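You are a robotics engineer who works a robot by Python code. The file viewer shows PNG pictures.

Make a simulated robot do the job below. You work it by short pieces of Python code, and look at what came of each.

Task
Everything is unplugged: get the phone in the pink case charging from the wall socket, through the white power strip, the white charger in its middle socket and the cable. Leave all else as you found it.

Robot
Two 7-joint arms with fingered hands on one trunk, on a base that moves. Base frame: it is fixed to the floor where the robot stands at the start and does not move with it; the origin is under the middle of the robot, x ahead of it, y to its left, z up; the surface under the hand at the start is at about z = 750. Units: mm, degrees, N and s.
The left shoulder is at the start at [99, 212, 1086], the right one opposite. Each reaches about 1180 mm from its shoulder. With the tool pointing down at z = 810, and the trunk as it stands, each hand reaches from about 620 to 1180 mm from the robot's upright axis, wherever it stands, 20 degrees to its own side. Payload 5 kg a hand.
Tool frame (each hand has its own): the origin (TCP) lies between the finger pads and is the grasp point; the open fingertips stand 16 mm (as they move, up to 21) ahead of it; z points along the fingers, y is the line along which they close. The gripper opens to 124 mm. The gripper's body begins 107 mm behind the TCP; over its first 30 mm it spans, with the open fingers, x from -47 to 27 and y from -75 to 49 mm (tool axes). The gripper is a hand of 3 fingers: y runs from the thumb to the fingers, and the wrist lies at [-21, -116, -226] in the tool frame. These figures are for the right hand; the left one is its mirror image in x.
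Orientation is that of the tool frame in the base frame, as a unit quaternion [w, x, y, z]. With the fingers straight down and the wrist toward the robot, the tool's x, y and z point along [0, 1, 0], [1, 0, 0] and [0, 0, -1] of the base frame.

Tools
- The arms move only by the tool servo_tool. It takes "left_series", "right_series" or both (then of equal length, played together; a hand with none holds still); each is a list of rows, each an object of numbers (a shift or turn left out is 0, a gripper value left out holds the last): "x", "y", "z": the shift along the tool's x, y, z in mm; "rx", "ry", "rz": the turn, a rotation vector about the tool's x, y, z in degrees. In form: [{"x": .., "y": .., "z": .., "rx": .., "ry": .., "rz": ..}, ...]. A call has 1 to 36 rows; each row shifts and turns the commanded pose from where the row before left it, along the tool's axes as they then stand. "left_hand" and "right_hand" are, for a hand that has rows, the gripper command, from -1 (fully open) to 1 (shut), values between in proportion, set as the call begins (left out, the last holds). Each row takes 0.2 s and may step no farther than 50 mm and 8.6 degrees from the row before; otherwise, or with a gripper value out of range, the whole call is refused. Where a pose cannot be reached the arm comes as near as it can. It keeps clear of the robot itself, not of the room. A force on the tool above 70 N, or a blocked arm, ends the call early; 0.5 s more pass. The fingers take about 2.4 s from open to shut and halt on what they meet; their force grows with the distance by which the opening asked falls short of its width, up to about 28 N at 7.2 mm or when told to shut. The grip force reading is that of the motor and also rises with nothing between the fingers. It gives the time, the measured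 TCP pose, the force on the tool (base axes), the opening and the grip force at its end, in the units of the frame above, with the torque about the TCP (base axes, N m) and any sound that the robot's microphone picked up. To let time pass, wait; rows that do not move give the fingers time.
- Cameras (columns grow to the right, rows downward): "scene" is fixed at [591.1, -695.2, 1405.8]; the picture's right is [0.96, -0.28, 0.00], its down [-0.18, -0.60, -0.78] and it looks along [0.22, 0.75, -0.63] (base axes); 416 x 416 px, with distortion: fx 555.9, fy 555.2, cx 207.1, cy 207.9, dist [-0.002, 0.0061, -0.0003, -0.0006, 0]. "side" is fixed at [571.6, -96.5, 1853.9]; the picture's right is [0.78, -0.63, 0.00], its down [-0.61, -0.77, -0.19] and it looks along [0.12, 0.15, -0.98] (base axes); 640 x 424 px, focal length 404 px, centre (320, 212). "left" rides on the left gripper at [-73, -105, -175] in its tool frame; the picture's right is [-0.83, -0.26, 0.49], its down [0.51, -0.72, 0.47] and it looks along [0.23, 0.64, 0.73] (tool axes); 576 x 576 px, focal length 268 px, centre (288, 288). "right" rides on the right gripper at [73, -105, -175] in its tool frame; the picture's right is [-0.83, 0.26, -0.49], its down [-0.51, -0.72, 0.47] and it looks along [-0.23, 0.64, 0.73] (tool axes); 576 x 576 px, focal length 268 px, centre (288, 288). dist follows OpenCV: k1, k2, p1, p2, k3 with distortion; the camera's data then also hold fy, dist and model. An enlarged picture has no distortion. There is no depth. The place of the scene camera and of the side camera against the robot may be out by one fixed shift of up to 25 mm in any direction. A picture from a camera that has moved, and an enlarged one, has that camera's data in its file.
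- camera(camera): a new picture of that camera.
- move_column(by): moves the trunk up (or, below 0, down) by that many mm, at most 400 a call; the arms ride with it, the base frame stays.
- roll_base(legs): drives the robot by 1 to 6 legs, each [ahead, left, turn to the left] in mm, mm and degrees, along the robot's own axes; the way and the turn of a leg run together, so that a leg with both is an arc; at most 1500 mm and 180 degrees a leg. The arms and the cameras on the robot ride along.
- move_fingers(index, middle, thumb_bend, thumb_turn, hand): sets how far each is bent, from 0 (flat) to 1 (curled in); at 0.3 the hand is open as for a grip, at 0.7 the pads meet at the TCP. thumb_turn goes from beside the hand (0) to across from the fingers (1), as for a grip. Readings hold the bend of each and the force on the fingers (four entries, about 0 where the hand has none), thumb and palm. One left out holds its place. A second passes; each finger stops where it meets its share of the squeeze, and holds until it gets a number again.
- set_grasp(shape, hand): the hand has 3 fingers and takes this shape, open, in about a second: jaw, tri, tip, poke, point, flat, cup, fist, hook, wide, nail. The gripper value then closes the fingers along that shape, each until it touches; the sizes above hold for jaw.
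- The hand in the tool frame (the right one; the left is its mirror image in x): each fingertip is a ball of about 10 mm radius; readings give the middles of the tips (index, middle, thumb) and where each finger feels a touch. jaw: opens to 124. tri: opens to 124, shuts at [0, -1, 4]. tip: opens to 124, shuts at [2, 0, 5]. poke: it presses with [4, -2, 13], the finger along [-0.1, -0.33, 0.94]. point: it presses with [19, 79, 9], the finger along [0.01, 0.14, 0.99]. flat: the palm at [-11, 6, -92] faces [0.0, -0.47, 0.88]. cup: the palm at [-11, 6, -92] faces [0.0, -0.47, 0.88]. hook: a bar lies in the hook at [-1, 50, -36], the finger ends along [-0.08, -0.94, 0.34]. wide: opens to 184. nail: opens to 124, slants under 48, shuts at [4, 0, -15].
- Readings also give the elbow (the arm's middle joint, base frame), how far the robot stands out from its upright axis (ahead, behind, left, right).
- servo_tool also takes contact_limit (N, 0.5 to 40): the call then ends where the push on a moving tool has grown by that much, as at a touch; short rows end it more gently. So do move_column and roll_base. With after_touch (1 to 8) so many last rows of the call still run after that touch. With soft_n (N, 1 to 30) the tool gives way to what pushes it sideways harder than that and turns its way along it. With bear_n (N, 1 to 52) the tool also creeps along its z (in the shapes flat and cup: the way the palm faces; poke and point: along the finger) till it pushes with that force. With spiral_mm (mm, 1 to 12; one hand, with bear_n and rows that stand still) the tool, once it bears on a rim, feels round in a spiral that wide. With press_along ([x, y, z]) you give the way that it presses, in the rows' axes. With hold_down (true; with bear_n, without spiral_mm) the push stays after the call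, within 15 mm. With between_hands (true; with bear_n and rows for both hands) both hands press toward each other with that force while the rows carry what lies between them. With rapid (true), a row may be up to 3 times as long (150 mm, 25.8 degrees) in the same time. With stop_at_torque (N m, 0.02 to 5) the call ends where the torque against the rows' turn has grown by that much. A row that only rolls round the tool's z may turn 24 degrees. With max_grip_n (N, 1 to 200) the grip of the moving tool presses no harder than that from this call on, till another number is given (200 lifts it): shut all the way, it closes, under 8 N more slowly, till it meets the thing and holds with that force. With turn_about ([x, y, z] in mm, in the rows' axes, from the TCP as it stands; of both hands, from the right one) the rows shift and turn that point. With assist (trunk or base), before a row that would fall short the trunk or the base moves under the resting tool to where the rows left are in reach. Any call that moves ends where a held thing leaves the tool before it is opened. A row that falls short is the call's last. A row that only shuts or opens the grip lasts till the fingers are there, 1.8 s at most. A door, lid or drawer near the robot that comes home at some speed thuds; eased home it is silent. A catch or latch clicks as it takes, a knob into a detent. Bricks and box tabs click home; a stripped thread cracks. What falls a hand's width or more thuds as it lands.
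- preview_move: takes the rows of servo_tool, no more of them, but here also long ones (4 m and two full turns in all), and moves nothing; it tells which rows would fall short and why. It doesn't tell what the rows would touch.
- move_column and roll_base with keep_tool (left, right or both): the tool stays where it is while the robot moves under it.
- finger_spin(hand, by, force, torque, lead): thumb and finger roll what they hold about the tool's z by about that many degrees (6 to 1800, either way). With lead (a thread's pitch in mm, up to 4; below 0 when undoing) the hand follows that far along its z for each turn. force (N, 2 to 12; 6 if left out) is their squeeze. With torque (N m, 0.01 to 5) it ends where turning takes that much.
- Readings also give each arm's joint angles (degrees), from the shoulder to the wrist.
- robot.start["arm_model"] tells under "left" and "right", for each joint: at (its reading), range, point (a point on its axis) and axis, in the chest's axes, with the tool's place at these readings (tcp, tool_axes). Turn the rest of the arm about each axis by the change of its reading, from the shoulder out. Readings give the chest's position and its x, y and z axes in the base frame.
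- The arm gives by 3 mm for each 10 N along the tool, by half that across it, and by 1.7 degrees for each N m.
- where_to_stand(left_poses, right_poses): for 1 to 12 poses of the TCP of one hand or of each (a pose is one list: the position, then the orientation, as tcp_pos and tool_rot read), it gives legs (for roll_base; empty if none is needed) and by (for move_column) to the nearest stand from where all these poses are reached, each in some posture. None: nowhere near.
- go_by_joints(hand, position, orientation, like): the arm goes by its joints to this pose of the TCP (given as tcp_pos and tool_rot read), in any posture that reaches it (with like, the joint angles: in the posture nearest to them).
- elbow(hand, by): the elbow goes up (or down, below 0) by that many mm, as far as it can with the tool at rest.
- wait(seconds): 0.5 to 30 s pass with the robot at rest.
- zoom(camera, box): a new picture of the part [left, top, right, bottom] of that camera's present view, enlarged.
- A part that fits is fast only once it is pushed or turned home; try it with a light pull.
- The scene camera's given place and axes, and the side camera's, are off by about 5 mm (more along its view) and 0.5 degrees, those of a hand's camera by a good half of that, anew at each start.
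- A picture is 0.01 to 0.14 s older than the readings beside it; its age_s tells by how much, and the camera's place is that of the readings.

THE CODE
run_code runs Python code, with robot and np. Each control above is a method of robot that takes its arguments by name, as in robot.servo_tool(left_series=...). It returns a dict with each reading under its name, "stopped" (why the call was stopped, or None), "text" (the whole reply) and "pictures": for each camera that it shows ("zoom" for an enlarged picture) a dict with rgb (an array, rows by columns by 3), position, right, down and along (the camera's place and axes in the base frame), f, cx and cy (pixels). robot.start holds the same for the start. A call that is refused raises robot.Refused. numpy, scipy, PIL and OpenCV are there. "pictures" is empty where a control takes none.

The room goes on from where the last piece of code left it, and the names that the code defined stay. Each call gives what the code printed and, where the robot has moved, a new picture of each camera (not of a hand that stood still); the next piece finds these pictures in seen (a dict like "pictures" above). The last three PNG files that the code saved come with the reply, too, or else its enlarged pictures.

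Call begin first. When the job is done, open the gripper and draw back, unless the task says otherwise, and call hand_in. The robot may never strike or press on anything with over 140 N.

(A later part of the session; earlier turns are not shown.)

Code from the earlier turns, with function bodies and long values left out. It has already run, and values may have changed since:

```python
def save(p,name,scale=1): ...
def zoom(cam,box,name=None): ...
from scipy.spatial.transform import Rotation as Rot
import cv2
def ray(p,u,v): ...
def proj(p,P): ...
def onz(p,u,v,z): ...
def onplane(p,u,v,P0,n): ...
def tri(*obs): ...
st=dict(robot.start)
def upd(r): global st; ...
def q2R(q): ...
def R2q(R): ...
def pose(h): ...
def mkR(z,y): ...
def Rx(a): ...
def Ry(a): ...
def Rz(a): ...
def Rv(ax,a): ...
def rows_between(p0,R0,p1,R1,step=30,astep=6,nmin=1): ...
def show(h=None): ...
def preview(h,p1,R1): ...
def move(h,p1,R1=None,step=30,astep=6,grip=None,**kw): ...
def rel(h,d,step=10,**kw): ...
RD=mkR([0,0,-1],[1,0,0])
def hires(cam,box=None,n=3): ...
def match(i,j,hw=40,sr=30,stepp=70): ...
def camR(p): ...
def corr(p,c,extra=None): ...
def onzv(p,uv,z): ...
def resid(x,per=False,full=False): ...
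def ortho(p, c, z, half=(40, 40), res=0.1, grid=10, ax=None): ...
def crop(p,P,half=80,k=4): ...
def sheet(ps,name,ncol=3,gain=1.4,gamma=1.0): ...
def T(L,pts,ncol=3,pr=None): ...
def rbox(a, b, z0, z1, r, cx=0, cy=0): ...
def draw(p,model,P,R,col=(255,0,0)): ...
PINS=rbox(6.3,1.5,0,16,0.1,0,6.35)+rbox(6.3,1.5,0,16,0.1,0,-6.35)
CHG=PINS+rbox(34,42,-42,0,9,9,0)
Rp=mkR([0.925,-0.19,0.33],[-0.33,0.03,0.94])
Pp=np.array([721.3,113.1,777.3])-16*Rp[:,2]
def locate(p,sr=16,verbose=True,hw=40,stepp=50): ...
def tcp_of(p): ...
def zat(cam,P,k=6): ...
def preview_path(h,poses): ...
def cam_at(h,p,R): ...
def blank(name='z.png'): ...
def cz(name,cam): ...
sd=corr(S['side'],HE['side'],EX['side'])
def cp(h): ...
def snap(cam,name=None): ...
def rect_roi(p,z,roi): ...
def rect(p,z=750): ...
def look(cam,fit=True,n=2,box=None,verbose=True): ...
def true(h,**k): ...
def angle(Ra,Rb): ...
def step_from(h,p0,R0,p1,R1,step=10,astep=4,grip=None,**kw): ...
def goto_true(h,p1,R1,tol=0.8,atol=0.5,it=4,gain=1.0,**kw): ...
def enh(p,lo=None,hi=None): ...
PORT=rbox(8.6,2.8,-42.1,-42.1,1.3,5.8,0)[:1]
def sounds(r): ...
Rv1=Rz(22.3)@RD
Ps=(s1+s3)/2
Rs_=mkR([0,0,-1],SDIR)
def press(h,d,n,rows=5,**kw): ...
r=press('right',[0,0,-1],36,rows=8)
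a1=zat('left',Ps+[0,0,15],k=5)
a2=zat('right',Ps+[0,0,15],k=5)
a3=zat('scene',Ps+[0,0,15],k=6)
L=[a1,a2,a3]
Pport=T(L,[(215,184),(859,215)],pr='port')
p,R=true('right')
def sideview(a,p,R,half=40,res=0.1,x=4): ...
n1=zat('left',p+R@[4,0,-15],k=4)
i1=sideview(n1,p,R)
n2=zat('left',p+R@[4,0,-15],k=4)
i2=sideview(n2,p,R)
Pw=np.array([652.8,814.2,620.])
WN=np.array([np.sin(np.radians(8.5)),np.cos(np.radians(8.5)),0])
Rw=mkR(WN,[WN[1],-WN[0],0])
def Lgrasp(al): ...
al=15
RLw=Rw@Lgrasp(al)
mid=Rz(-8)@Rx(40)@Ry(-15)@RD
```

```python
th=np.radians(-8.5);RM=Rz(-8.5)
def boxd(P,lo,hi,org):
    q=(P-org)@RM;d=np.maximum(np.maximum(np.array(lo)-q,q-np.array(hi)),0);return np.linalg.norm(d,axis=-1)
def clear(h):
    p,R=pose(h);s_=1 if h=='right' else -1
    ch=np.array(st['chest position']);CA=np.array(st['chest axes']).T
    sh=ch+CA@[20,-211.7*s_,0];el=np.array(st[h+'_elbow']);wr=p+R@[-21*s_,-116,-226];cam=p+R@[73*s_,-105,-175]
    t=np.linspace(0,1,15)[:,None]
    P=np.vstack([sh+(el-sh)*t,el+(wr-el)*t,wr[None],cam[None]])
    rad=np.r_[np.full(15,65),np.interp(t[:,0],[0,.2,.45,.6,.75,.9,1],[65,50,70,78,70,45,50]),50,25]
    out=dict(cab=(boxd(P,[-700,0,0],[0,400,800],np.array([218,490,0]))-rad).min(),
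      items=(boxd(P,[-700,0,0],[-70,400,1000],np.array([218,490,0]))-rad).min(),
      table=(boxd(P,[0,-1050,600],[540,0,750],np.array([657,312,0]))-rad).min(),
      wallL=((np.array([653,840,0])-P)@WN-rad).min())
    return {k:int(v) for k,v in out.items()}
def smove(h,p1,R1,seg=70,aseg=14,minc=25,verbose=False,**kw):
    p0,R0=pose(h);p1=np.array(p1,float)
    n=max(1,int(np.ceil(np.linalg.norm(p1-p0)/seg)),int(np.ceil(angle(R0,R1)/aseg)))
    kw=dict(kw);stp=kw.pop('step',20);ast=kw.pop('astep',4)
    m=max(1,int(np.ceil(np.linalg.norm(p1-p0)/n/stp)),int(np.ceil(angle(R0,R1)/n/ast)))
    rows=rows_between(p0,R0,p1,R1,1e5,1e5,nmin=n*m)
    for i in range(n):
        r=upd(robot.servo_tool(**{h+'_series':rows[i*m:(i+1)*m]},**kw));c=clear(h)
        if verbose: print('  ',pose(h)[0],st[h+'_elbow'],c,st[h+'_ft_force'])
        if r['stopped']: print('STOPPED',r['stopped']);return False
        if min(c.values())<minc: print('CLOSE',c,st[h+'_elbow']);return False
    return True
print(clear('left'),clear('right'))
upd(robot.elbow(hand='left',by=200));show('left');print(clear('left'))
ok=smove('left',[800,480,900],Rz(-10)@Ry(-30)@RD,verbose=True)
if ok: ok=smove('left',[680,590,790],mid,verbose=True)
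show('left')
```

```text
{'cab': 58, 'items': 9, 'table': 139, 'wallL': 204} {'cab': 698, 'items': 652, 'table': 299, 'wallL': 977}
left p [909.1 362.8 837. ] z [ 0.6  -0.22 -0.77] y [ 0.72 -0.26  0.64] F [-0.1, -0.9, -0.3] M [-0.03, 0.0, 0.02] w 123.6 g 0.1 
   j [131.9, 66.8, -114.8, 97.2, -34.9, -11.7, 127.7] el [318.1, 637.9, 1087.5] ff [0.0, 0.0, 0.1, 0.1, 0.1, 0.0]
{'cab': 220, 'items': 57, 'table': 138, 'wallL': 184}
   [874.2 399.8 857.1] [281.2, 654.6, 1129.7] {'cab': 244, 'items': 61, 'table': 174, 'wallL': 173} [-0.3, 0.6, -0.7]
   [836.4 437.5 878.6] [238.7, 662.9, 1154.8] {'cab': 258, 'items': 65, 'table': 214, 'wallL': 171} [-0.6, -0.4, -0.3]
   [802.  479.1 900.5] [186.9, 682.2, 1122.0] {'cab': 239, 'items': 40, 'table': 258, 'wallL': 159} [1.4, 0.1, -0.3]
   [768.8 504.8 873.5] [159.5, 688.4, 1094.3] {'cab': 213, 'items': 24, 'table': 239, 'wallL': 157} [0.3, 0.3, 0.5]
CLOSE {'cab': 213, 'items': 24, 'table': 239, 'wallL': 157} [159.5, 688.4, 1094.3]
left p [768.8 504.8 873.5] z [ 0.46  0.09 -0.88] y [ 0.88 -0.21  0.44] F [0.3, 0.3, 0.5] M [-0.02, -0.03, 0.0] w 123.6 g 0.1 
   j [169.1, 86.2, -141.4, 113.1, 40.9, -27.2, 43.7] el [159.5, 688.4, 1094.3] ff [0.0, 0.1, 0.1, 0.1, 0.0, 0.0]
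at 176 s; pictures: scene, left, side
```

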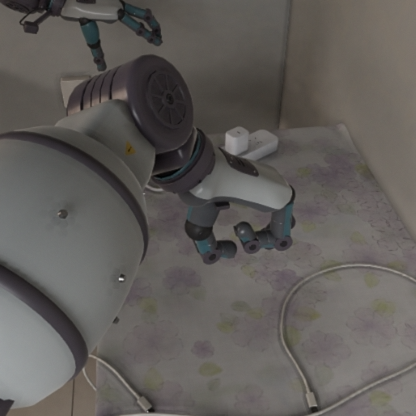

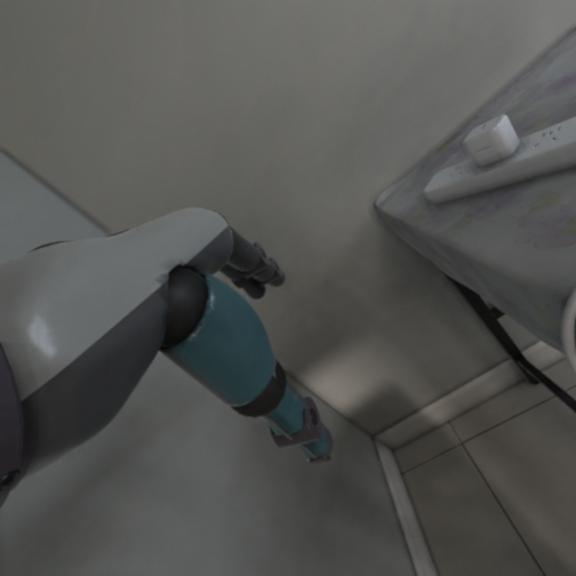

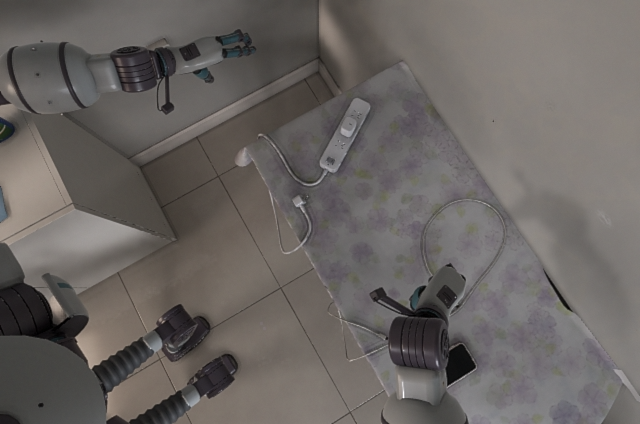

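```python
ok=smove('left',[850,380,920],Rz(-10)@Ry(-25)@RD,minc=15,verbose=True)
AM=robot.start['arm_model']
def fk(h,q):
    m=AM[h];Rr=np.eye(3);t=np.zeros(3);pts=[];axs=[]
    for i in range(7):
        a=np.array(m['axis'][i]);a=a/np.linalg.norm(a);c=np.array(m['point'][i])
        pts.append(Rr@c+t);axs.append(Rr@a)
        Ri=Rot.from_rotvec(a*np.radians(q[i]-m['at'][i])).as_matrix()
        t=Rr@(c-Ri@c)+t;Rr=Rr@Ri
    return Rr@np.array(m['tcp'])+t,Rr@np.array(m['tool_axes']).T,np.array(pts),np.array(axs)
def chest(): return np.array(st['chest position']),np.array(st['chest axes']).T
for h in('left','right'):
    p,R,pts,_=fk(h,st[h+'_joint angles']);c,CA=chest()
    print(c+CA@p,pose(h)[0],angle(CA@R,pose(h)[1]),c+CA@pts[3],st[h+'_elbow'],(CA@R).T@(CA@(pts[5]-p)))
def ik(h,p,R,q0,ch=None,it=60):
    c,CA=ch if ch is not None else chest()
    pt=CA.T@(np.array(p)-c);Rt=CA.T@R;q=np.array(q0,float);rg=np.array(AM[h]['range'])
    for k in range(it):
        pc,Rc_,pts,axs=fk(h,q)
        e=np.r_[pt-pc,300*Rot.from_matrix(Rt@Rc_.T).as_rotvec()]
        if np.linalg.norm(e)<0.5: return q
        J=np.vstack([np.cross(axs,pc-pts).T,300*axs.T])
        dq=J.T@np.linalg.solve(J@J.T+400*np.eye(6),e);dq=np.degrees(dq);dq*=min(1,25/abs(dq).max())
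        q=np.clip(q+dq,rg[:,0]+2,rg[:,1]-2)
    return None
def clear_q(h,q,ch=None):
    c,CA=ch if ch is not None else chest()
    p,R,pts,_=fk(h,q);s_=1 if h=='right' else -1
    W=lambda x:c+CA@x
    sh,el,wr,cam=W(pts[1]),W(pts[3]),W(pts[5]),W(p+R@[73*s_,-105,-175])
    t=np.linspace(0,1,15)[:,None]
    P=np.vstack([sh+(el-sh)*t,el+(wr-el)*t,wr[None],cam[None]])
    rad=np.r_[np.full(15,65),np.interp(t[:,0],[0,.2,.45,.6,.75,.9,1],[65,50,70,78,70,45,50]),50,25]
    out=dict(cab=(boxd(P,[-700,0,0],[0,400,800],np.array([218,490,0]))-rad).min(),
      items=(boxd(P,[-700,0,0],[-70,400,1000],np.array([218,490,0]))-rad).min(),
      table=(boxd(P,[0,-1050,600],[540,0,750],np.array([657,312,0]))-rad).min(),
      wallL=((np.array([653,840,0])-P)@WN-rad).min())
    return {k:int(v) for k,v in out.items()},el
def chest_at(x,y,hd,dz=0):
    c,CA=np.array([84.5,1,1097.5+dz]),np.array(robot.start['chest axes']).T
    return np.array([x,y,0])+Rz(hd)@c,Rz(hd)@CA
rng=np.random.default_rng(0)
def sols(h,p,R,ch=None,n=30):
    out=[];rg=np.array(AM[h]['range'])
    for i in range(n):
        q0=np.array([rng.uniform(10,140),rng.uniform(0,90),rng.uniform(-110,40),rng.uniform(40,120),rng.uniform(-120,120),rng.uniform(-90,30),rng.uniform(-90,90)])
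        q=ik(h,p,R,q0,ch)
        if q is not None and q[5]<20: out.append(q)
    out.sort(key=lambda q:q[2]);return out
for uv in [(470/2.4,790/2.4),(540/2.4,880/2.4),(220/2.4,920/2.4)]: print('feet',[onz(sd,*uv,z) for z in(30,400)])
for base in [(0,0,0),(100,-200,0),(120,-200,25),(150,-300,35)]:
    ch=chest_at(*base);print(base)
    ss=sols('left',Pw-WN*60,RLw,ch)
    for q in ss[::max(1,len(ss)//6)]: print('   ',q.round(0),*clear_q('left',q,ch))
print(robot.where_to_stand(left_poses=[list(Pw-WN*30)+R2q(RLw)])['text'])
```

```text
[796.4 464.  889.6] [201.0, 677.7, 1120.7] {'cab': 238, 'items': 40, 'table': 238, 'wallL': 162} [-0.3, 0.5, 0.0]
   [823.8 422.5 903.3] [236.8, 669.2, 1126.4] {'cab': 242, 'items': 49, 'table': 243, 'wallL': 165} [0.5, 0.3, -0.4]
   [849.9 380.9 919.1] [275.0, 654.8, 1131.1] {'cab': 246, 'items': 61, 'table': 259, 'wallL': 174} [0.7, -0.1, 1.0]
[850.37 378.98 919.65] [849.9 380.9 919.1] 0.148308291448492 [ 276.74  653.88 1133.64] [275.0, 654.8, 1131.1] [  21.33 -115.85 -225.48]
[ 779.85 -250.3   928.64] [ 779.5 -248.7  928.5] 0.1967996603126756 [ 375.92 -605.37 1096.43] [374.3, -602.9, 1097.4] [ -21.31 -115.81 -225.59]
feet [array([ 64.51, 103.7 ,  30.  ]), array([171.71,  60.57, 400.  ])]
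feet [array([  72.57, -100.18,   30.  ]), array([ 178.13, -101.77,  400.  ])]
feet [array([-408.51,  198.39,   30.  ]), array([-204.92,  135.96,  400.  ])]
(0, 0, 0)
    [ 111.   77. -124.   99.  -19.  -69.   56.] {'cab': 66, 'items': -7, 'table': 246, 'wallL': 163} [ 225.92  672.54 1030.72]
    [ 59.  78. -63.  99. -24. -65.  44.] {'cab': 19, 'items': -65, 'table': 246, 'wallL': 171} [166.55 673.84 970.94]
    [ 24.  61. -11.  99. -30. -55.  21.] {'cab': -62, 'items': -65, 'table': 246, 'wallL': 219} [ 85.04 627.73 845.55]
    [ 23.  47.   4.  99. -32. -47.   5.] {'cab': -65, 'items': -65, 'table': 246, 'wallL': 243} [ 59.08 563.97 761.6 ]
    [ 26.  33.  15.  99. -30. -40. -14.] {'cab': -62, 'items': -45, 'table': 246, 'wallL': 247} [ 61.91 483.88 691.85]
    [ 38.   9.  36.  99. -12. -29. -62.] {'cab': 35, 'items': 93, 'table': 242, 'wallL': 247} [141.45 311.74 618.06]
    [  51.   -4.   54.   99.   11.  -28. -107.] {'cab': 113, 'items': 179, 'table': 201, 'wallL': 247} [245.44 204.86 628.38]
(100, -200, 0)
    [ 126.   87. -145.   83.  -34.  -51.   74.] {'cab': 93, 'items': 47, 'table': 246, 'wallL': 247} [ 245.99  489.39 1056.04]
    [  98.   88. -115.   83.  -35.  -50.   72.] {'cab': 87, 'items': 35, 'table': 246, 'wallL': 247} [ 236.32  489.73 1049.16]
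    [ 73.  88. -89.  84. -35. -49.  71.] {'cab': 84, 'items': 29, 'table': 246, 'wallL': 247} [ 231.38  489.78 1045.5 ]
    [ 56.  88. -72.  83. -35. -49.  70.] {'cab': 82, 'items': 25, 'table': 246, 'wallL': 247} [ 228.2   489.74 1042.89]
    [ 16.  43.  28.  83. -20. -20. -10.] {'cab': 6, 'items': 57, 'table': 246, 'wallL': 247} [111.73 353.7  760.16]
    [ 17.  41.  30.  84. -15. -19. -20.] {'cab': 15, 'items': 67, 'table': 246, 'wallL': 247} [117.48 339.34 744.3 ]
    [ 35.  23.  49.  84.  29. -23. -93.] {'cab': 95, 'items': 159, 'table': 213, 'wallL': 248} [212.71 225.48 655.88]
(120, -200, 25)
    [ 102.   62. -106.   79.  -32.  -44.   53.] {'cab': 28, 'items': -57, 'table': 246, 'wallL': 247} [156.17 500.6  974.12]
    [ 78.  62. -70.  79. -33. -37.  37.] {'cab': -19, 'items': -43, 'table': 246, 'wallL': 247} [113.89 479.1  903.61]
    [ 70.  60. -57.  79. -33. -34.  30.] {'cab': -35, 'items': -31, 'table': 246, 'wallL': 247} [103.04 466.07 875.3 ]
    [ 54.  50. -27.  79. -28. -27.   5.] {'cab': -31, 'items': 12, 'table': 246, 'wallL': 247} [ 91.15 411.64 789.68]
    [ 52.  46. -20.  79. -26. -25.  -3.] {'cab': -20, 'items': 26, 'table': 246, 'wallL': 247} [ 94.07 393.24 767.42]
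    [ 51.  44. -17.  79. -24. -24.  -8.] {'cab': -14, 'items': 33, 'table': 246, 'wallL': 247} [ 96.52 383.37 756.47]
    [ 50.  26.   8.  79.   4. -20. -62.] {'cab': 52, 'items': 110, 'table': 236, 'wallL': 248} [153.72 283.75 676.57]
(150, -300, 35)
    [ 104.   48. -106.   59.  -42.  -30.   63.] {'cab': 40, 'items': 51, 'table': 246, 'wallL': 247} [177.21 387.15 949.64]
    [ 77.  44. -48.  59. -37. -15.  19.] {'cab': 27, 'items': 81, 'table': 245, 'wallL': 247} [139.93 333.33 824.55]
    [ 75.  42. -43.  59. -33. -14.  12.] {'cab': 30, 'items': 86, 'table': 244, 'wallL': 247} [141.07 325.08 812.42]
    [ 69.  36. -26.  59. -12. -10. -23.] {'cab': 48, 'items': 106, 'table': 237, 'wallL': 247} [153.69 293.01 772.75]
    [ 68.  35. -22.  59.  -5. -10. -34.] {'cab': 53, 'items': 112, 'table': 235, 'wallL': 247} [158.67 284.58 764.  ]
    [ 66.  25.  -2.  60.  31. -13. -90.] {'cab': 86, 'items': 149, 'table': 218, 'wallL': 248} [198.47 236.17 725.32]
legs: []
by: 0.0
at 179 s; pictures: scene, left, side
```

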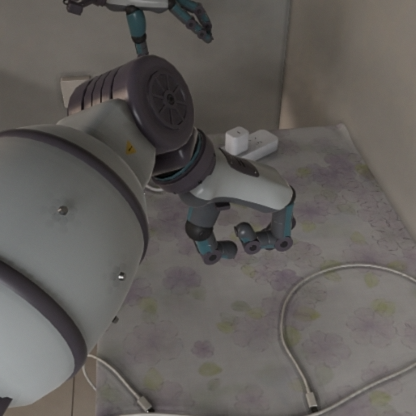

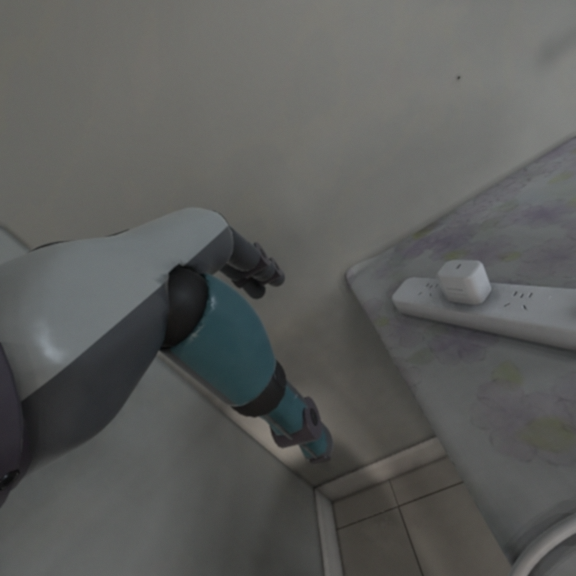

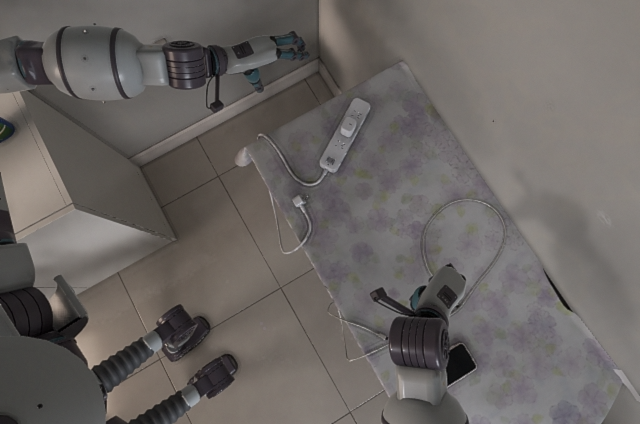

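```python
smove('left',[850,250,930],RD,minc=15)
upd(robot.elbow(hand='left',by=-200));upd(robot.elbow(hand='right',by=-150));show();print(clear('left'),clear('right'))
r=upd(robot.move_column(by=120));print(r['stopped'],st['chest position'],st['chest axes'],st['trunk travel left (down, up)'],st['robot x, y, heading'],st['stands out']);show()
def chest_at(x,y,hd):
    c,CA=chest();b=st['robot x, y, heading'];Q=Rz(hd-b[2])
    return np.array([x,y,0])+Q@(c-[b[0],b[1],0]),Q@CA
for al in (15,35):
  for base in [(200,-200,0),(250,-200,20),(250,-250,35),(280,-100,20)]:
    ch=chest_at(*base);print(al,base)
    ss=sols('left',Pw-WN*60,Rw@Lgrasp(al),ch,n=20)
    for q in ss[::max(1,len(ss)//4)]: print('   ',q.round(0),*clear_q('left',q,ch))
```

```text
left p [849.5 250.3 931.6] z [ 0.   -0.01 -1.  ] y [ 1.   -0.01  0.  ] F [0.8, 0.2, -0.1] M [0.01, 0.01, -0.03] w 123.6 g 0.0 
   j [109.3, 49.1, -56.8, 101.0, 56.2, -84.6, 43.0] el [424.6, 551.7, 998.6] ff [0.0, 0.0, 0.1, 0.0, 0.0, 0.1]
right p [ 777.7 -249.5  930.3] z [ 0.    0.01 -1.  ] y [1.   0.01 0.  ] F [0.7, 0.7, 0.3] M [-0.04, -0.01, -0.02] w 9.4 g 0.0 
   j [98.6, 50.4, -44.1, 112.7, 53.1, -92.8, 45.0] el [400.6, -566.0, 953.4] ff [0.0, 0.0, 0.1, 0.0, 0.1, 0.0]
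{'cab': 187, 'items': 103, 'table': 276, 'wallL': 253} {'cab': 699, 'items': 652, 'table': 173, 'wallL': 979}
None [63.9, -0.0, 1204.3] [[0.8625, -0.0001, -0.5061], [0.0, 1.0, -0.0001], [0.5061, 0.0001, 0.8625]] [-389.0, 174.0] [-1.5, -0.4, -0.1] [946.0, 274.0, 586.0, 603.0]
left p [ 850.   250.2 1049.3] z [-0.   -0.01 -1.  ] y [ 1.   -0.01 -0.  ] F [0.1, 0.8, -0.2] M [0.0, 0.02, -0.03] w 123.6 g 0.0 
   j [91.1, 37.9, -35.3, 97.5, 44.5, -95.3, 32.1] el [432.3, 488.8, 1027.0] ff [0.0, 0.0, 0.0, 0.0, 0.1, 0.0]
right p [ 780.3 -247.2 1048.7] z [-0. -0. -1.] y [ 1.    0.01 -0.  ] F [0.2, -0.3, -0.1] M [-0.01, 0.02, 0.0] w 9.4 g 0.1 
   j [85.3, 40.3, -30.4, 109.1, 44.6, -101.1, 35.7] el [404.3, -504.8, 1004.5] ff [0.1, 0.1, 0.0, 0.0, 0.0, 0.0]
15 (200, -200, 0)
    [  95.   78. -141.   76.  -36.  -63.   93.] {'cab': 157, 'items': 193, 'table': 232, 'wallL': 247} [ 378.22  475.89 1116.77]
    [ 28.  80. -58.  76. -46. -54.  81.] {'cab': 119, 'items': 105, 'table': 245, 'wallL': 247} [ 295.15  479.04 1084.17]
    [  6.  38.  28.  76. -64. -12.  32.] {'cab': 40, 'items': 97, 'table': 240, 'wallL': 247} [158.18 319.4  847.15]
    [ 12.  30.  38.  76. 162.   4. 153.] {'cab': 70, 'items': 131, 'table': 227, 'wallL': 247} [182.41 268.19 800.86]
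    [  14.   27.   41.   76. -155.    4.  106.] {'cab': 79, 'items': 141, 'table': 222, 'wallL': 247} [193.57 252.45 788.45]
15 (250, -200, 20)
    [  89.   68. -117.   76.  -45.  -53.   76.] {'cab': 106, 'items': 73, 'table': 246, 'wallL': 247} [ 267.71  491.06 1070.97]
    [ 49.  67. -59.  76. -54. -40.  62.] {'cab': 53, 'items': -9, 'table': 246, 'wallL': 247} [187.29 460.14 997.94]
    [ 25.  39.   5.  76. -51. -10.  12.] {'cab': 41, 'items': 99, 'table': 240, 'wallL': 247} [153.77 310.85 820.35]
    [ 27.  32.  14.  76. 162.   6. 150.] {'cab': 63, 'items': 123, 'table': 230, 'wallL': 247} [173.   275.52 791.65]
    [ 27.  30.  16.  76.   3.  -6. -54.] {'cab': 71, 'items': 132, 'table': 227, 'wallL': 247} [181.43 263.63 782.97]
15 (250, -250, 35)
    [  96.   48. -121.   61.  -48.  -43.   79.] {'cab': 95, 'items': 67, 'table': 242, 'wallL': 247} [ 248.79  421.26 1037.17]
    [ 55.  42. -36.  61. -71. -14.  46.] {'cab': 41, 'items': 98, 'table': 240, 'wallL': 247} [165.78 325.39 872.12]
    [ 49.  33. -14.  61. -57.  -3.  13.] {'cab': 70, 'items': 131, 'table': 227, 'wallL': 247} [185.97 271.9  820.59]
    [ 49.  31. -10.  61. -21.  -2. -27.] {'cab': 76, 'items': 138, 'table': 223, 'wallL': 248} [192.74 261.12 812.04]
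15 (280, -100, 20)
    [ 67.  73. -92.  92. -46. -59.  62.] {'cab': 79, 'items': 20, 'table': 246, 'wallL': 229} [ 230.27  582.38 1051.49]
    [ 30.  67. -42.  92. -52. -48.  50.] {'cab': 30, 'items': -60, 'table': 246, 'wallL': 246} [159.15 539.95 983.58]
    [ 14.  49.  -8.  92. -55. -31.  31.] {'cab': -27, 'items': -13, 'table': 246, 'wallL': 247} [110.84 447.36 881.64]
    [ 15.  29.  13.  92. 142.  14. 170.] {'cab': 26, 'items': 81, 'table': 245, 'wallL': 247} [132.98 325.95 784.53]
    [ 19.  18.  23.  92.   8. -10. -67.] {'cab': 68, 'items': 129, 'table': 228, 'wallL': 248} [174.44 262.57 747.19]
35 (200, -200, 0)
    [ 108.   87. -144.   78.  -43.  -38.  101.] {'cab': 157, 'items': 165, 'table': 277, 'wallL': 208} [ 323.13  488.68 1155.44]
    [ 42.  88. -74.  78. -44. -35.  97.] {'cab': 149, 'items': 144, 'table': 277, 'wallL': 208} [ 302.16  489.05 1145.  ]
    [  6.  87. -34.  78. -44. -34.  94.] {'cab': 143, 'items': 129, 'table': 277, 'wallL': 208} [ 287.96  488.53 1136.88]
    [  0.  47.  28.  78.  19. -15. -27.] {'cab': 26, 'items': 55, 'table': 270, 'wallL': 208} [151.02 371.42 904.45]
    [103.  33. 138.  78.  -8. -67. 169.] {'cab': 216, 'items': 286, 'table': 152, 'wallL': 208} [ 644.48  293.27 1052.73]
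35 (250, -200, 20)
    [  86.   74. -104.   79.  -38.  -28.   76.] {'cab': 111, 'items': 55, 'table': 277, 'wallL': 208} [ 223.75  495.71 1093.88]
    [ 43.  70. -45.  79. -27. -20.  46.] {'cab': 69, 'items': -21, 'table': 277, 'wallL': 208} [ 165.08  464.51 1017.48]
    [ 28.  57. -12.  79.   3. -16.  -5.] {'cab': 24, 'items': 19, 'table': 277, 'wallL': 208} [138.48 408.87 927.21]
    [ 26.  50.  -2.  79.  18. -18. -29.] {'cab': 13, 'items': 46, 'table': 272, 'wallL': 208} [140.69 377.52 886.42]
    [  46.   10.   50.   79.   35.  -46. -115.] {'cab': 156, 'items': 226, 'table': 166, 'wallL': 208} [357.06 183.26 752.04]
35 (250, -250, 35)
    [ 85.  55. -88.  63. -31. -14.  54.] {'cab': 81, 'items': 28, 'table': 276, 'wallL': 208} [ 187.65  416.4  1015.95]
    [ 76.  54. -72.  63. -17. -11.  31.] {'cab': 64, 'items': 36, 'table': 275, 'wallL': 208} [173.34 401.72 983.97]
    [ 72.  53. -65.  63.  -8. -11.  18.] {'cab': 57, 'items': 41, 'table': 273, 'wallL': 208} [168.9  394.16 969.62]
    [ 63.  49. -47.  63.  18. -12. -20.] {'cab': 41, 'items': 61, 'table': 269, 'wallL': 208} [162.93 368.34 927.24]
    [ 53.  36. -14.  63.  43. -21. -72.] {'cab': 53, 'items': 115, 'table': 247, 'wallL': 208} [187.75 300.69 845.68]
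35 (280, -100, 20)
    [  94.   77. -117.   95.  -33.  -42.   71.] {'cab': 116, 'items': 70, 'table': 277, 'wallL': 197} [ 234.95  598.78 1118.94]
    [ 37.  75. -48.  95. -30. -34.  52.] {'cab': 76, 'items': -16, 'table': 277, 'wallL': 208} [ 165.5   569.71 1051.1 ]
    [ 19.  67. -22.  95. -23. -30.  34.] {'cab': 45, 'items': -65, 'table': 277, 'wallL': 208} [129.64 535.36 994.59]
    [ 14.  45.   6.  95.   4. -25. -20.] {'cab': -20, 'items': -2, 'table': 277, 'wallL': 208} [108.2  425.89 862.47]
    [ 21.  23.  25.  95.  28. -32. -70.] {'cab': 47, 'items': 108, 'table': 248, 'wallL': 208} [176.81 302.47 760.64]
at 188 s; pictures: scene, right, left, side
```

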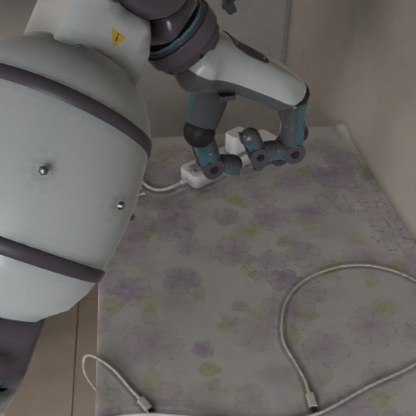

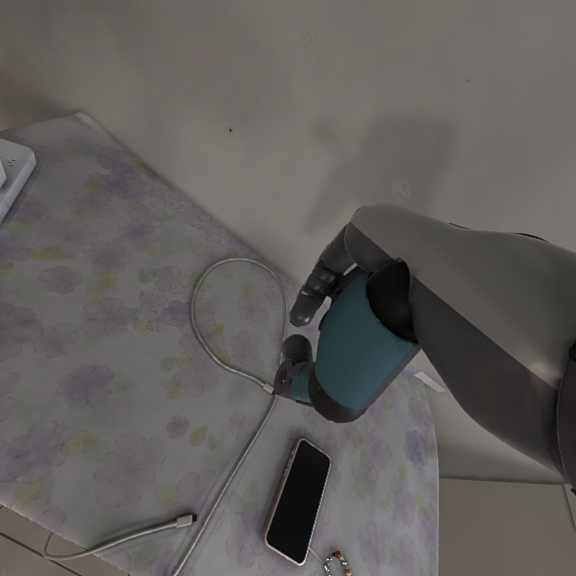

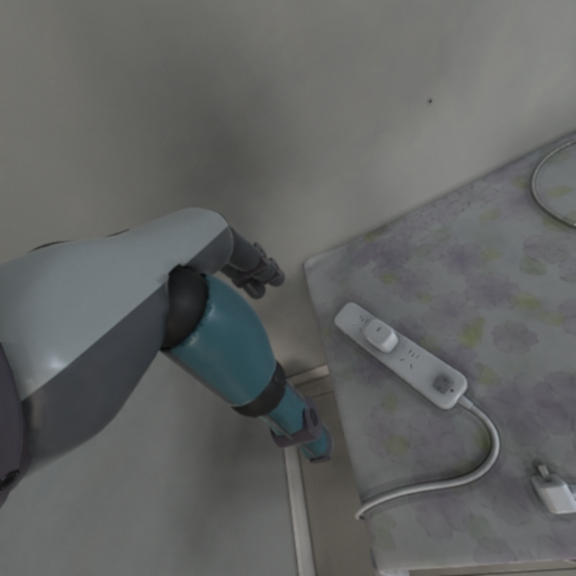

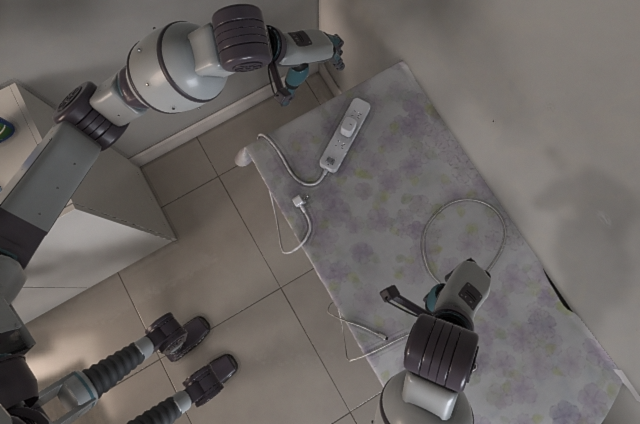

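```python
thR=40
def Rgrasp(th): return mkR([np.sin(np.radians(th)),-np.cos(np.radians(th)),0],[0,0,1])
# right pick: closing line horizontal
xp=Rp[:,0].copy();xp[2]=0;xp/=np.linalg.norm(xp);yh=np.cross(xp,[0,0,1])
Rpick=mkR(xp*np.sin(np.radians(thR))+np.array([0,0,-1])*np.cos(np.radians(thR)),yh)
Crel=Pp+Rp@[-25,0,-12];print('relief point',Crel,Rpick)
RinP=Rp.T@Rpick
for base in [(250,-300,15),(230,-330,25),(280,-350,20)]:
    ch=chest_at(*base);print(base)
    ss=sols('left',Pw-WN*60,Rw@Lgrasp(20),ch,n=25)
    print(' wall: min',min(min(clear_q('left',q,ch)[0].values()) for q in ss),len(ss));
    for q in ss[::max(1,len(ss)//3)]: print('   ',q.round(0),*clear_q('left',q,ch))
    ss=sols('right',Crel,Rpick,ch,n=12);print(' pick')
    for q in ss[::max(1,len(ss)//3)]: print('   ',q.round(0),*clear_q('right',q,ch))
    for ph,yaw in((20,0),(35,15)):
        Rh=Rz(yaw)@Ry(ph)@mkR([1,0,0],[0,0,1]);Ph=np.array([850,60,900.])
        for h,Rr in(('left',Rh@Lgrasp(20)),('right',Rh@RinP)):
            ss=sols(h,Ph,Rr,ch,n=10);print(' hand',ph,yaw,h,len(ss))
            for q in ss[::max(1,len(ss)//2)]: print('   ',q.round(0),*clear_q(h,q,ch))
```

```text
relief point [690.68  93.88 767.19] [[ 0.14  0.98  0.12]
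 [ 0.75 -0.19  0.63]
 [ 0.64 -0.   -0.77]]
(250, -300, 15)
 wall: min 66 22
    [  97.   67. -136.   60.  -48.  -44.  101.] {'cab': 146, 'items': 171, 'table': 227, 'wallL': 240} [ 337.75  390.03 1088.68]
    [ 38.  66. -38.  60. -71. -23.  79.] {'cab': 77, 'items': 97, 'table': 239, 'wallL': 240} [218.09 353.39 983.04]
    [ 29.  45.   9.  60.  -4.   0. -26.] {'cab': 81, 'items': 144, 'table': 223, 'wallL': 240} [210.49 266.02 861.51]
    [  47.   21.   55.   60.   63.  -31. -148.] {'cab': 166, 'items': 235, 'table': 153, 'wallL': 240} [362.78 152.69 780.48]
 pick
    [ 64.   9. -80. 117. -13. -94. 122.] {'cab': 555, 'items': 590, 'table': -14, 'wallL': 759} [ 657.81 -452.76  800.75]
    [ 41.   1. -61. 117. -27. -84.  97.] {'cab': 555, 'items': 590, 'table': 0, 'wallL': 759} [ 479.83 -432.54  726.57]
    [ 14. -21. -41. 117. -38. -64.  65.] {'cab': 555, 'items': 590, 'table': 113, 'wallL': 759} [ 240.97 -320.95  765.95]
    [ 14. -21. -41. 117. -38. -64.  65.] {'cab': 555, 'items': 590, 'table': 113, 'wallL': 759} [ 240.96 -320.95  765.95]
 hand 20 0 left 9
    [  97.   70. -110.  119.  -89.  -56.  158.] {'cab': 273, 'items': 171, 'table': 62, 'wallL': 423} [ 332.53  393.83 1103.5 ]
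    [ 23.  43. -13. 119.  23.  12.  24.] {'cab': 195, 'items': 202, 'table': 62, 'wallL': 598} [182.59 235.18 838.77]
    [ 29.  -9.  24. 119.  88. -56. -66.] {'cab': 446, 'items': 495, 'table': 43, 'wallL': 630} [ 309.19 -126.72  718.59]
 hand 20 0 right 4
    [ 85.  19. -58. 104.  59. -84. 108.] {'cab': 852, 'items': 865, 'table': 127, 'wallL': 762} [ 792.93 -503.54  942.77]
    [ 78.  14. -49. 104.  52. -91. 103.] {'cab': 852, 'items': 865, 'table': 79, 'wallL': 761} [ 759.12 -473.2   894.16]
 hand 35 15 left 7
    [ 48.  65. -49. 130. -49. -41. 114.] {'cab': 166, 'items': 109, 'table': 124, 'wallL': 470} [250.27 358.84 988.04]
    [ 22.   8.   7. 130.  42. -32. -15.] {'cab': 419, 'items': 457, 'table': 99, 'wallL': 696} [220.4  -18.38 720.68]
    [ 23.  -1.  12. 130.  48. -38. -27.] {'cab': 448, 'items': 490, 'table': 91, 'wallL': 696} [247.49 -79.77 715.2 ]
 hand 35 15 right 3
    [ 127.   19. -113.   89.  124.  -49.   81.] {'cab': 883, 'items': 904, 'table': 290, 'wallL': 728} [ 862.76 -481.44 1236.54]
    [  75.    3.  -35.   89.   60. -107.   83.] {'cab': 883, 'items': 904, 'table': 60, 'wallL': 728} [ 731.82 -390.97  875.73]
    [  72.   -3.  -28.   89.   52. -112.   79.] {'cab': 871, 'items': 904, 'table': 43, 'wallL': 728} [ 703.08 -355.38  858.4 ]
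(230, -330, 25)
 wall: min 81 25
    [ 82.  57. -95.  47. -68. -27.  94.] {'cab': 103, 'items': 131, 'table': 228, 'wallL': 240} [ 258.57  337.16 1008.09]
    [ 62.  53. -51.  47. -89. -14.  87.] {'cab': 81, 'items': 137, 'table': 228, 'wallL': 240} [223.77 305.52 942.57]
    [ 52.  43. -15.  47.   4.   3. -34.] {'cab': 91, 'items': 155, 'table': 217, 'wallL': 240} [228.4  258.12 878.47]
    [  60.   19.   45.   47.   64.  -29. -157.] {'cab': 162, 'items': 231, 'table': 158, 'wallL': 240} [356.07 162.94 820.56]
 pick
    [ 141.  -18. -145.  117.   37.  -71. -148.] {'cab': 555, 'items': 590, 'table': 135, 'wallL': 759} [ 713.4  -151.45 1322.1 ]
    [ 125.   -0. -131.  117.   28.  -85. -170.] {'cab': 555, 'items': 590, 'table': 135, 'wallL': 759} [ 815.21 -256.02 1206.68]
    [ 33.  -4. -46. 117. -32. -80.  89.] {'cab': 555, 'items': 590, 'table': 46, 'wallL': 759} [ 415.9  -412.71  720.58]
    [ 19. -21. -33. 117. -39. -66.  68.] {'cab': 555, 'items': 590, 'table': 106, 'wallL': 759} [ 262.94 -338.37  757.16]
 hand 20 0 left 8
    [  47.   47.  -39.  111. -136.  -16. -170.] {'cab': 185, 'items': 185, 'table': 62, 'wallL': 584} [185.78 253.09 873.84]
    [ 41.  40. -28. 111.   7.  13.  42.] {'cab': 222, 'items': 230, 'table': 62, 'wallL': 610} [178.99 206.56 829.29]
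 hand 20 0 right 3
    [ 81.  25. -50. 105.  57. -86. 108.] {'cab': 852, 'items': 865, 'table': 113, 'wallL': 761} [ 793.64 -497.56  928.22]
    [ 71.  15. -34. 105.  46. -97.  99.] {'cab': 852, 'items': 865, 'table': 42, 'wallL': 762} [ 733.05 -441.75  857.18]
    [  67.    9.  -28.  105.   40. -102.   93.] {'cab': 852, 'items': 865, 'table': 18, 'wallL': 761} [ 701.08 -408.87  833.37]
 hand 35 15 left 6
    [ 80.  59. -81. 122. -49. -41. 121.] {'cab': 200, 'items': 120, 'table': 124, 'wallL': 487} [ 245.51  342.77 1019.17]
    [ 54.  52. -49. 122. -38. -28.  99.] {'cab': 169, 'items': 156, 'table': 124, 'wallL': 550} [199.55 285.04 912.3 ]
 hand 35 15 right 4
    [ 89.  25. -56.  90.  83. -85.  92.] {'cab': 883, 'items': 904, 'table': 165, 'wallL': 728} [ 823.9  -482.29  980.24]
    [  75.   10.  -29.   90.   61. -105.   85.] {'cab': 883, 'items': 904, 'table': 61, 'wallL': 728} [ 743.72 -399.81  876.79]
(280, -350, 20)
 wall: min 96 25
    [  91.   62. -126.   49.  -60.  -38.  109.] {'cab': 144, 'items': 191, 'table': 214, 'wallL': 240} [ 336.62  333.86 1055.31]
    [ 42.  53. -15.  49.  39.   8. -57.] {'cab': 99, 'items': 163, 'table': 214, 'wallL': 240} [245.   261.14 908.74]
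    [ 41.  46.   0.  49. -27.   7.  -4.] {'cab': 109, 'items': 175, 'table': 206, 'wallL': 240} [255.62 234.98 875.45]
    [  43.   37.   21.   49.  100.  -16. -153.] {'cab': 132, 'items': 200, 'table': 187, 'wallL': 240} [292.4  195.62 835.05]
 pick
    [ 124.  -11. -129.  114.   31.  -87. -170.] {'cab': 555, 'items': 590, 'table': 135, 'wallL': 759} [ 828.04 -251.83 1197.09]
    [ 33.  -7. -55. 114. -37. -81.  91.] {'cab': 555, 'items': 590, 'table': 37, 'wallL': 759} [ 436.93 -421.69  724.65]
    [ 22. -16. -47. 114. -42. -71.  80.] {'cab': 555, 'items': 590, 'table': 81, 'wallL': 759} [ 336.85 -387.42  742.67]
 hand 20 0 left 5
    [ 30.  54. -24. 116.  41.  20.  13.] {'cab': 203, 'items': 195, 'table': 62, 'wallL': 595} [184.93 242.12 898.67]
    [ 25.  43. -12. 116.  -0.  15.  50.] {'cab': 249, 'items': 255, 'table': 62, 'wallL': 619} [176.3  180.58 838.35]
    [ 28.   1.  18. 116.  96. -51. -66.] {'cab': 433, 'items': 482, 'table': 47, 'wallL': 630} [287.24 -99.01 714.97]
 hand 20 0 right 3
    [  65.   -1.  -31.  106.   32. -105.   92.] {'cab': 852, 'items': 865, 'table': 2, 'wallL': 761} [ 698.52 -392.99  817.28]
    [  64.   -2.  -30.  106.   31. -106.   91.] {'cab': 850, 'items': 865, 'table': 0, 'wallL': 761} [ 691.97 -386.79  814.82]
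    [  63.   -4.  -28.  106.   29. -107.   89.] {'cab': 844, 'items': 865, 'table': -4, 'wallL': 761} [ 679.87 -375.31  810.89]
 hand 35 15 left 10
    [  22.   34.   -6.  128. -162.   18. -153.] {'cab': 310, 'items': 319, 'table': 121, 'wallL': 684} [175.77 117.27 793.11]
    [ 22.  14.   6. 128.  50. -31. -17.] {'cab': 420, 'items': 457, 'table': 102, 'wallL': 696} [216.37 -21.14 730.22]
 hand 35 15 right 6
    [ 93.  19. -64.  91.  83. -81.  96.] {'cab': 883, 'items': 904, 'table': 176, 'wallL': 728} [ 864.62 -496.    991.89]
    [  73.    2.  -33.   91.   57. -107.   87.] {'cab': 883, 'items': 904, 'table': 48, 'wallL': 728} [ 756.26 -398.73  863.76]
at 188 s; pictures: none, as the robot has not moved
```

```python
def relief_model():
    L=[];t=np.radians(np.arange(0,361,20))
    for x,r in((-12,5.6),(-30,4.7)): L.append(np.c_[np.full(len(t),x),r*np.cos(t),-12+r*np.sin(t)])
    for a in np.radians([0,90,180,270]): L.append(np.array([[-12,5.6*np.cos(a),-12+5.6*np.sin(a)],[-30,4.7*np.cos(a),-12+4.7*np.sin(a)]]))
    return L
PLG=PINS+rbox(24,28,-24,0,5)+relief_model()
upd(robot.set_grasp(shape='tip',hand='right'))
smove('left',[850,400,1000],Rz(-15)@Ry(-10)@RD)
Ppick=Crel-Rpick@[1.5,0,4]
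print(preview_path('right',[([720,-50,930],Rpick),(Ppick-Rpick[:,2]*60,Rpick),(Ppick,Rpick)]))
upd(robot.servo_tool(right_series=[{}],right_hand=0.3))
smove('right',[720,-50,930],Rpick)
smove('right',Ppick-Rpick[:,2]*60,Rpick);show();print(clear('right'),clear('left'))
look('right');look('left')
a1=zat('right',Pp+Rp@[-8,0,-8],k=6);a2=zat('left',Pp+Rp@[-8,0,-8],k=6)
sheet([enh(a1),enh(a2)]+[draw(enh(a),PLG,Pp,Rp) for a in(a1,a2)],'a.png',gain=1,ncol=2)
```

```text
every row is in reach
right fingertips at the last pose, as now bent (base frame): [[762.0, 79.0, 769.0], [679.0, 45.0, 806.0], [621.0, 106.0, 769.0]]
left p [ 851.5  401.2 1000.8] z [ 0.17 -0.05 -0.98] y [ 0.95 -0.25  0.18] F [-0.1, 0.3, 0.1] M [0.01, 0.03, -0.03] w 123.6 g 0.1 
   j [76.9, 51.3, -24.0, 95.1, 58.5, -71.8, 6.1] el [325.1, 576.7, 1004.3] ff [0.1, 0.0, 0.1, 0.0, 0.1, 0.0]
right p [683.2  51.2 814.5] z [ 0.12  0.63 -0.77] y [ 0.98 -0.19  0.  ] F [-0.6, 0.5, 0.0] M [-0.02, 0.02, 0.01] w 40.7 g 0.0 
   j [48.4, 19.6, -32.9, 119.9, 17.2, -70.9, 68.9] el [248.3, -352.6, 767.6] ff [0.1, 0.0, 0.0, 0.1, 0.0, 0.0]
{'cab': 596, 'items': 616, 'table': 134, 'wallL': 802} {'cab': 159, 'items': 59, 'table': 356, 'wallL': 243}
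locate right 49 med 0.049 corr [-0.45 -2.06  1.53  0.11 -0.06  0.05]
locate left 47 med 0.036 corr [-0.22  0.77 -0.29  0.06  0.06  0.03]
at 202 s; pictures: scene, right, left, side, a.png
```

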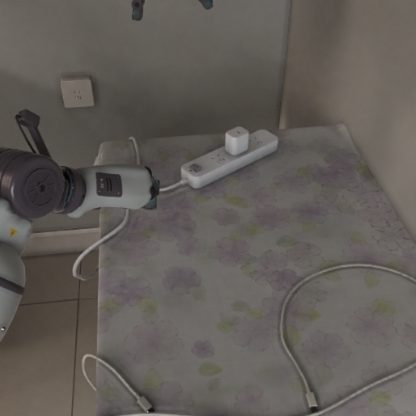

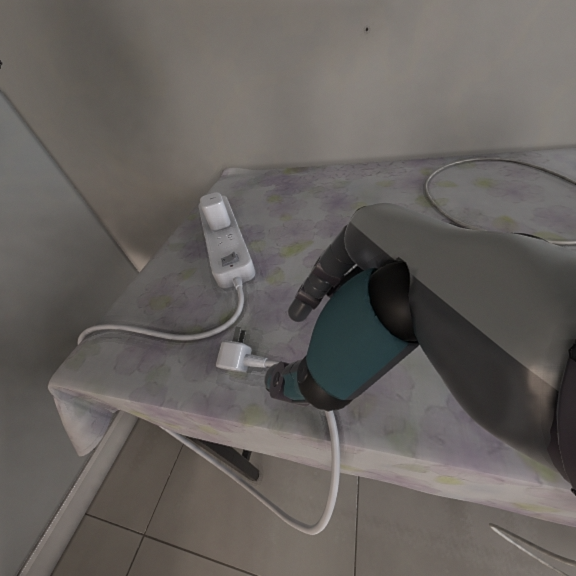

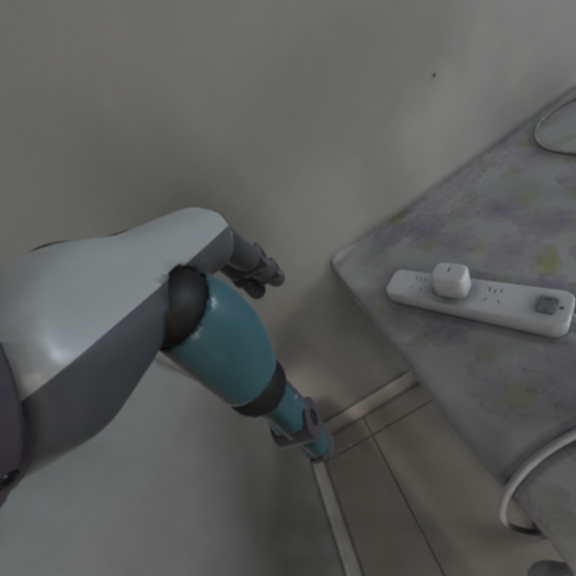

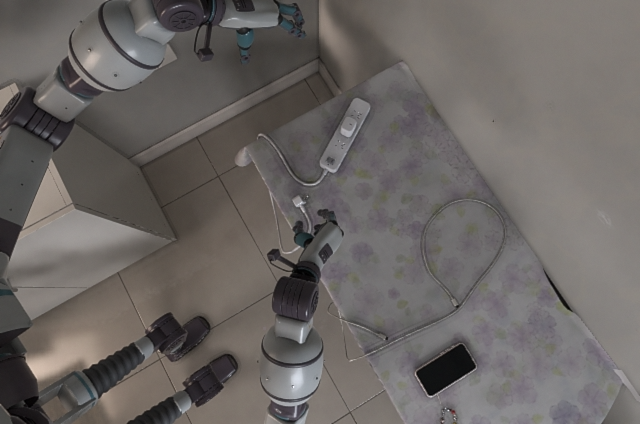

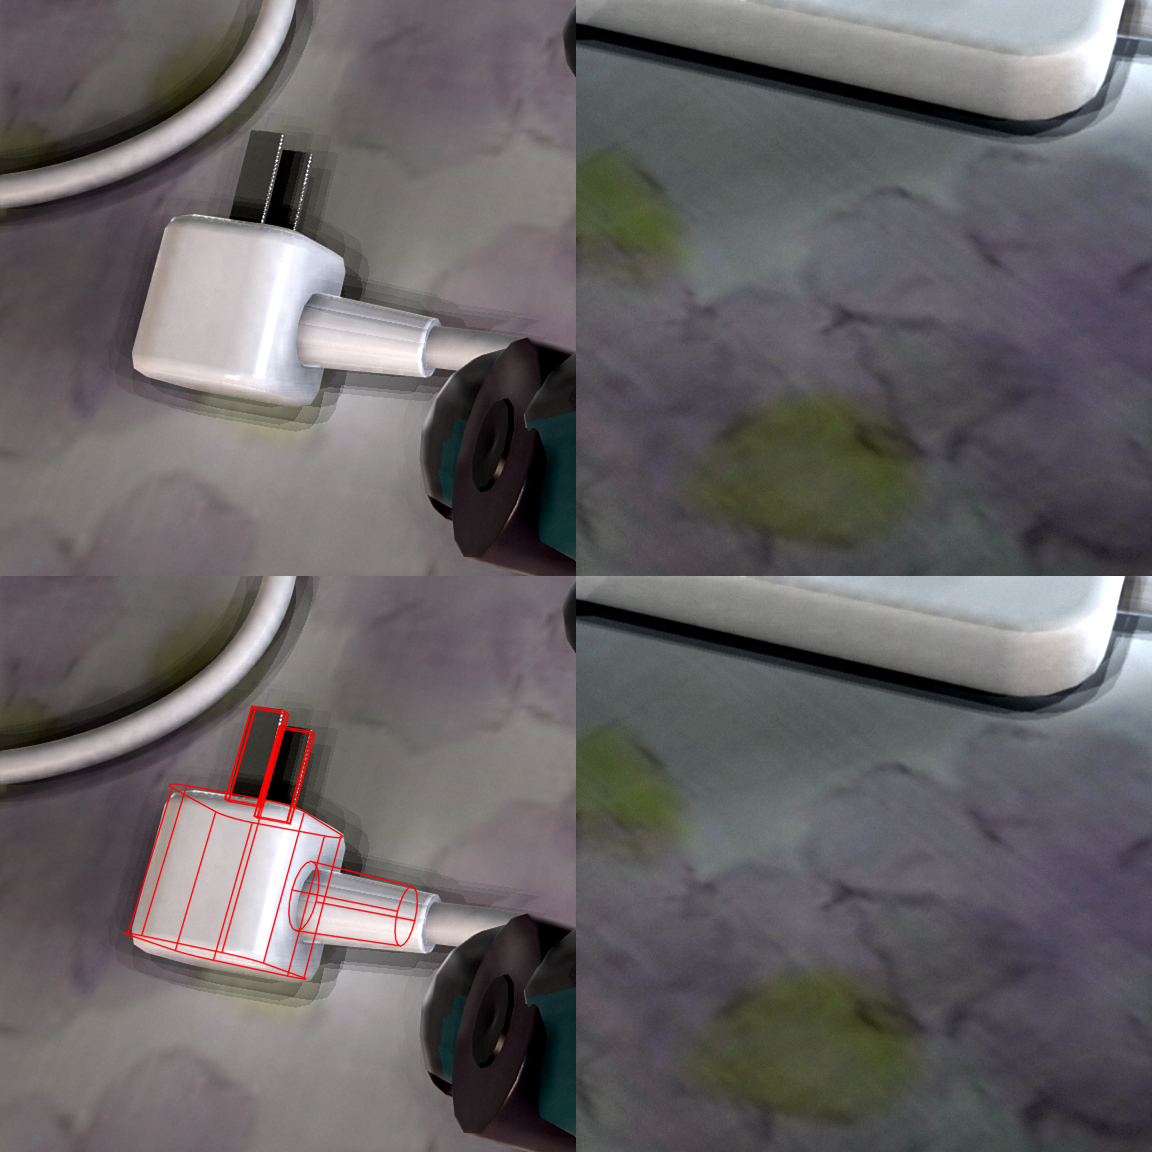

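```python
def relief_model():
    L=[];t=np.radians(np.arange(0,361,20))
    for x,r in((-12.5,5.6),(-33.5,4.5)): L.append(np.c_[np.full(len(t),x),r*np.cos(t),-12.6+r*np.sin(t)])
    for a in np.radians([0,90,180,270]): L.append(np.array([[-12.5,5.6*np.cos(a),-12.6+5.6*np.sin(a)],[-33.5,4.5*np.cos(a),-12.6+4.5*np.sin(a)]]))
    return L
PLG=PINS+rbox(24.5,28,-25,0,5)+relief_model()
Crel=Pp+Rp@[-26.5,0,-12.6];print(st['right_fingertips'])
ft=np.array(st['right_fingertips']);mid_t=(ft[0]+ft[2])/2;mid_t[1]=-0.5;print(mid_t)
Ppick=Crel-Rpick@mid_t
goto_true('right',Ppick-Rpick[:,2]*20,Rpick,tol=1.5,it=2)
goto_true('right',Ppick,Rpick,tol=0.8,it=3,contact_limit=4)
a0=zat('right',Pp+Rp@[-12,0,-8],k=5)
upd(robot.servo_tool(right_series=[{}],right_hand=0.7))
upd(robot.servo_tool(right_series=[{}],right_hand=1,max_grip_n=200));upd(robot.wait(seconds=0.5));show('right');print(st['right_fingertips'])
look('right');a1=zat('right',Pp+Rp@[-12,0,-8],k=5)
rel('right',[0,0,25],step=5);p,R=true('right');show('right')
Pn=p+R@Rpick.T@(Pp-Ppick);Rn=R@Rpick.T@Rp
a2=zat('right',Pn+Rn@[-12,0,-8],k=5)
sheet([draw(enh(a0),PLG,Pp,Rp),draw(enh(a1),PLG,Pp,Rp),draw(enh(a2),PLG,Pn,Rn)],'a.png',gain=1)
```

```text
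[[0.7, 31.5, 4.6], [-13.3, -4.6, -56.4], [0.2, -32.0, 4.2]]
[ 0.45 -0.5   4.4 ]
  right err [  5.41  26.2  -29.82] 0.15
  right err [-1.13 -0.24  0.09] 0.19
  right err [  1.29  12.36 -15.2 ] 0.19
  right err [-0.94  0.72 -1.53] 0.37
  right err [0.18 0.67 0.34] 0.36
right p [689.9  89.7 769.2] z [ 0.12  0.64 -0.76] y [ 0.98 -0.19 -0.  ] F [-0.1, 0.5, 0.1] M [-0.05, 0.0, -0.02] w 4.1 g 28.0 
   j [47.0, 15.7, -35.6, 114.1, 12.6, -65.7, 68.8] el [241.3, -321.5, 757.5] ff [25.7, 0.1, 0.0, 0.0, 25.8, 0.0]
[[2.5, 9.8, 5.0], [-12.2, -4.7, -67.6], [-0.7, -13.5, 2.7]]
locate right 41 med 0.052 corr [ 0.26 -1.18  0.4   0.12  0.04  0.03]
locate right 49 med 0.06 corr [-0.59 -1.48  0.55  0.04  0.09  0.07]
right p [689.1  91.7 793.3] z [ 0.12  0.64 -0.76] y [ 0.98 -0.19 -0.  ] F [-0.2, -0.1, -1.1] M [-0.04, -0.01, -0.01] w 4.1 g 27.8 
   j [48.5, 15.5, -35.4, 116.0, 13.3, -68.8, 69.3] el [255.8, -318.7, 759.0] ff [25.6, 0.1, 0.0, 0.1, 25.8, 0.0]
at 209 s; pictures: scene, right, side, a.png
```

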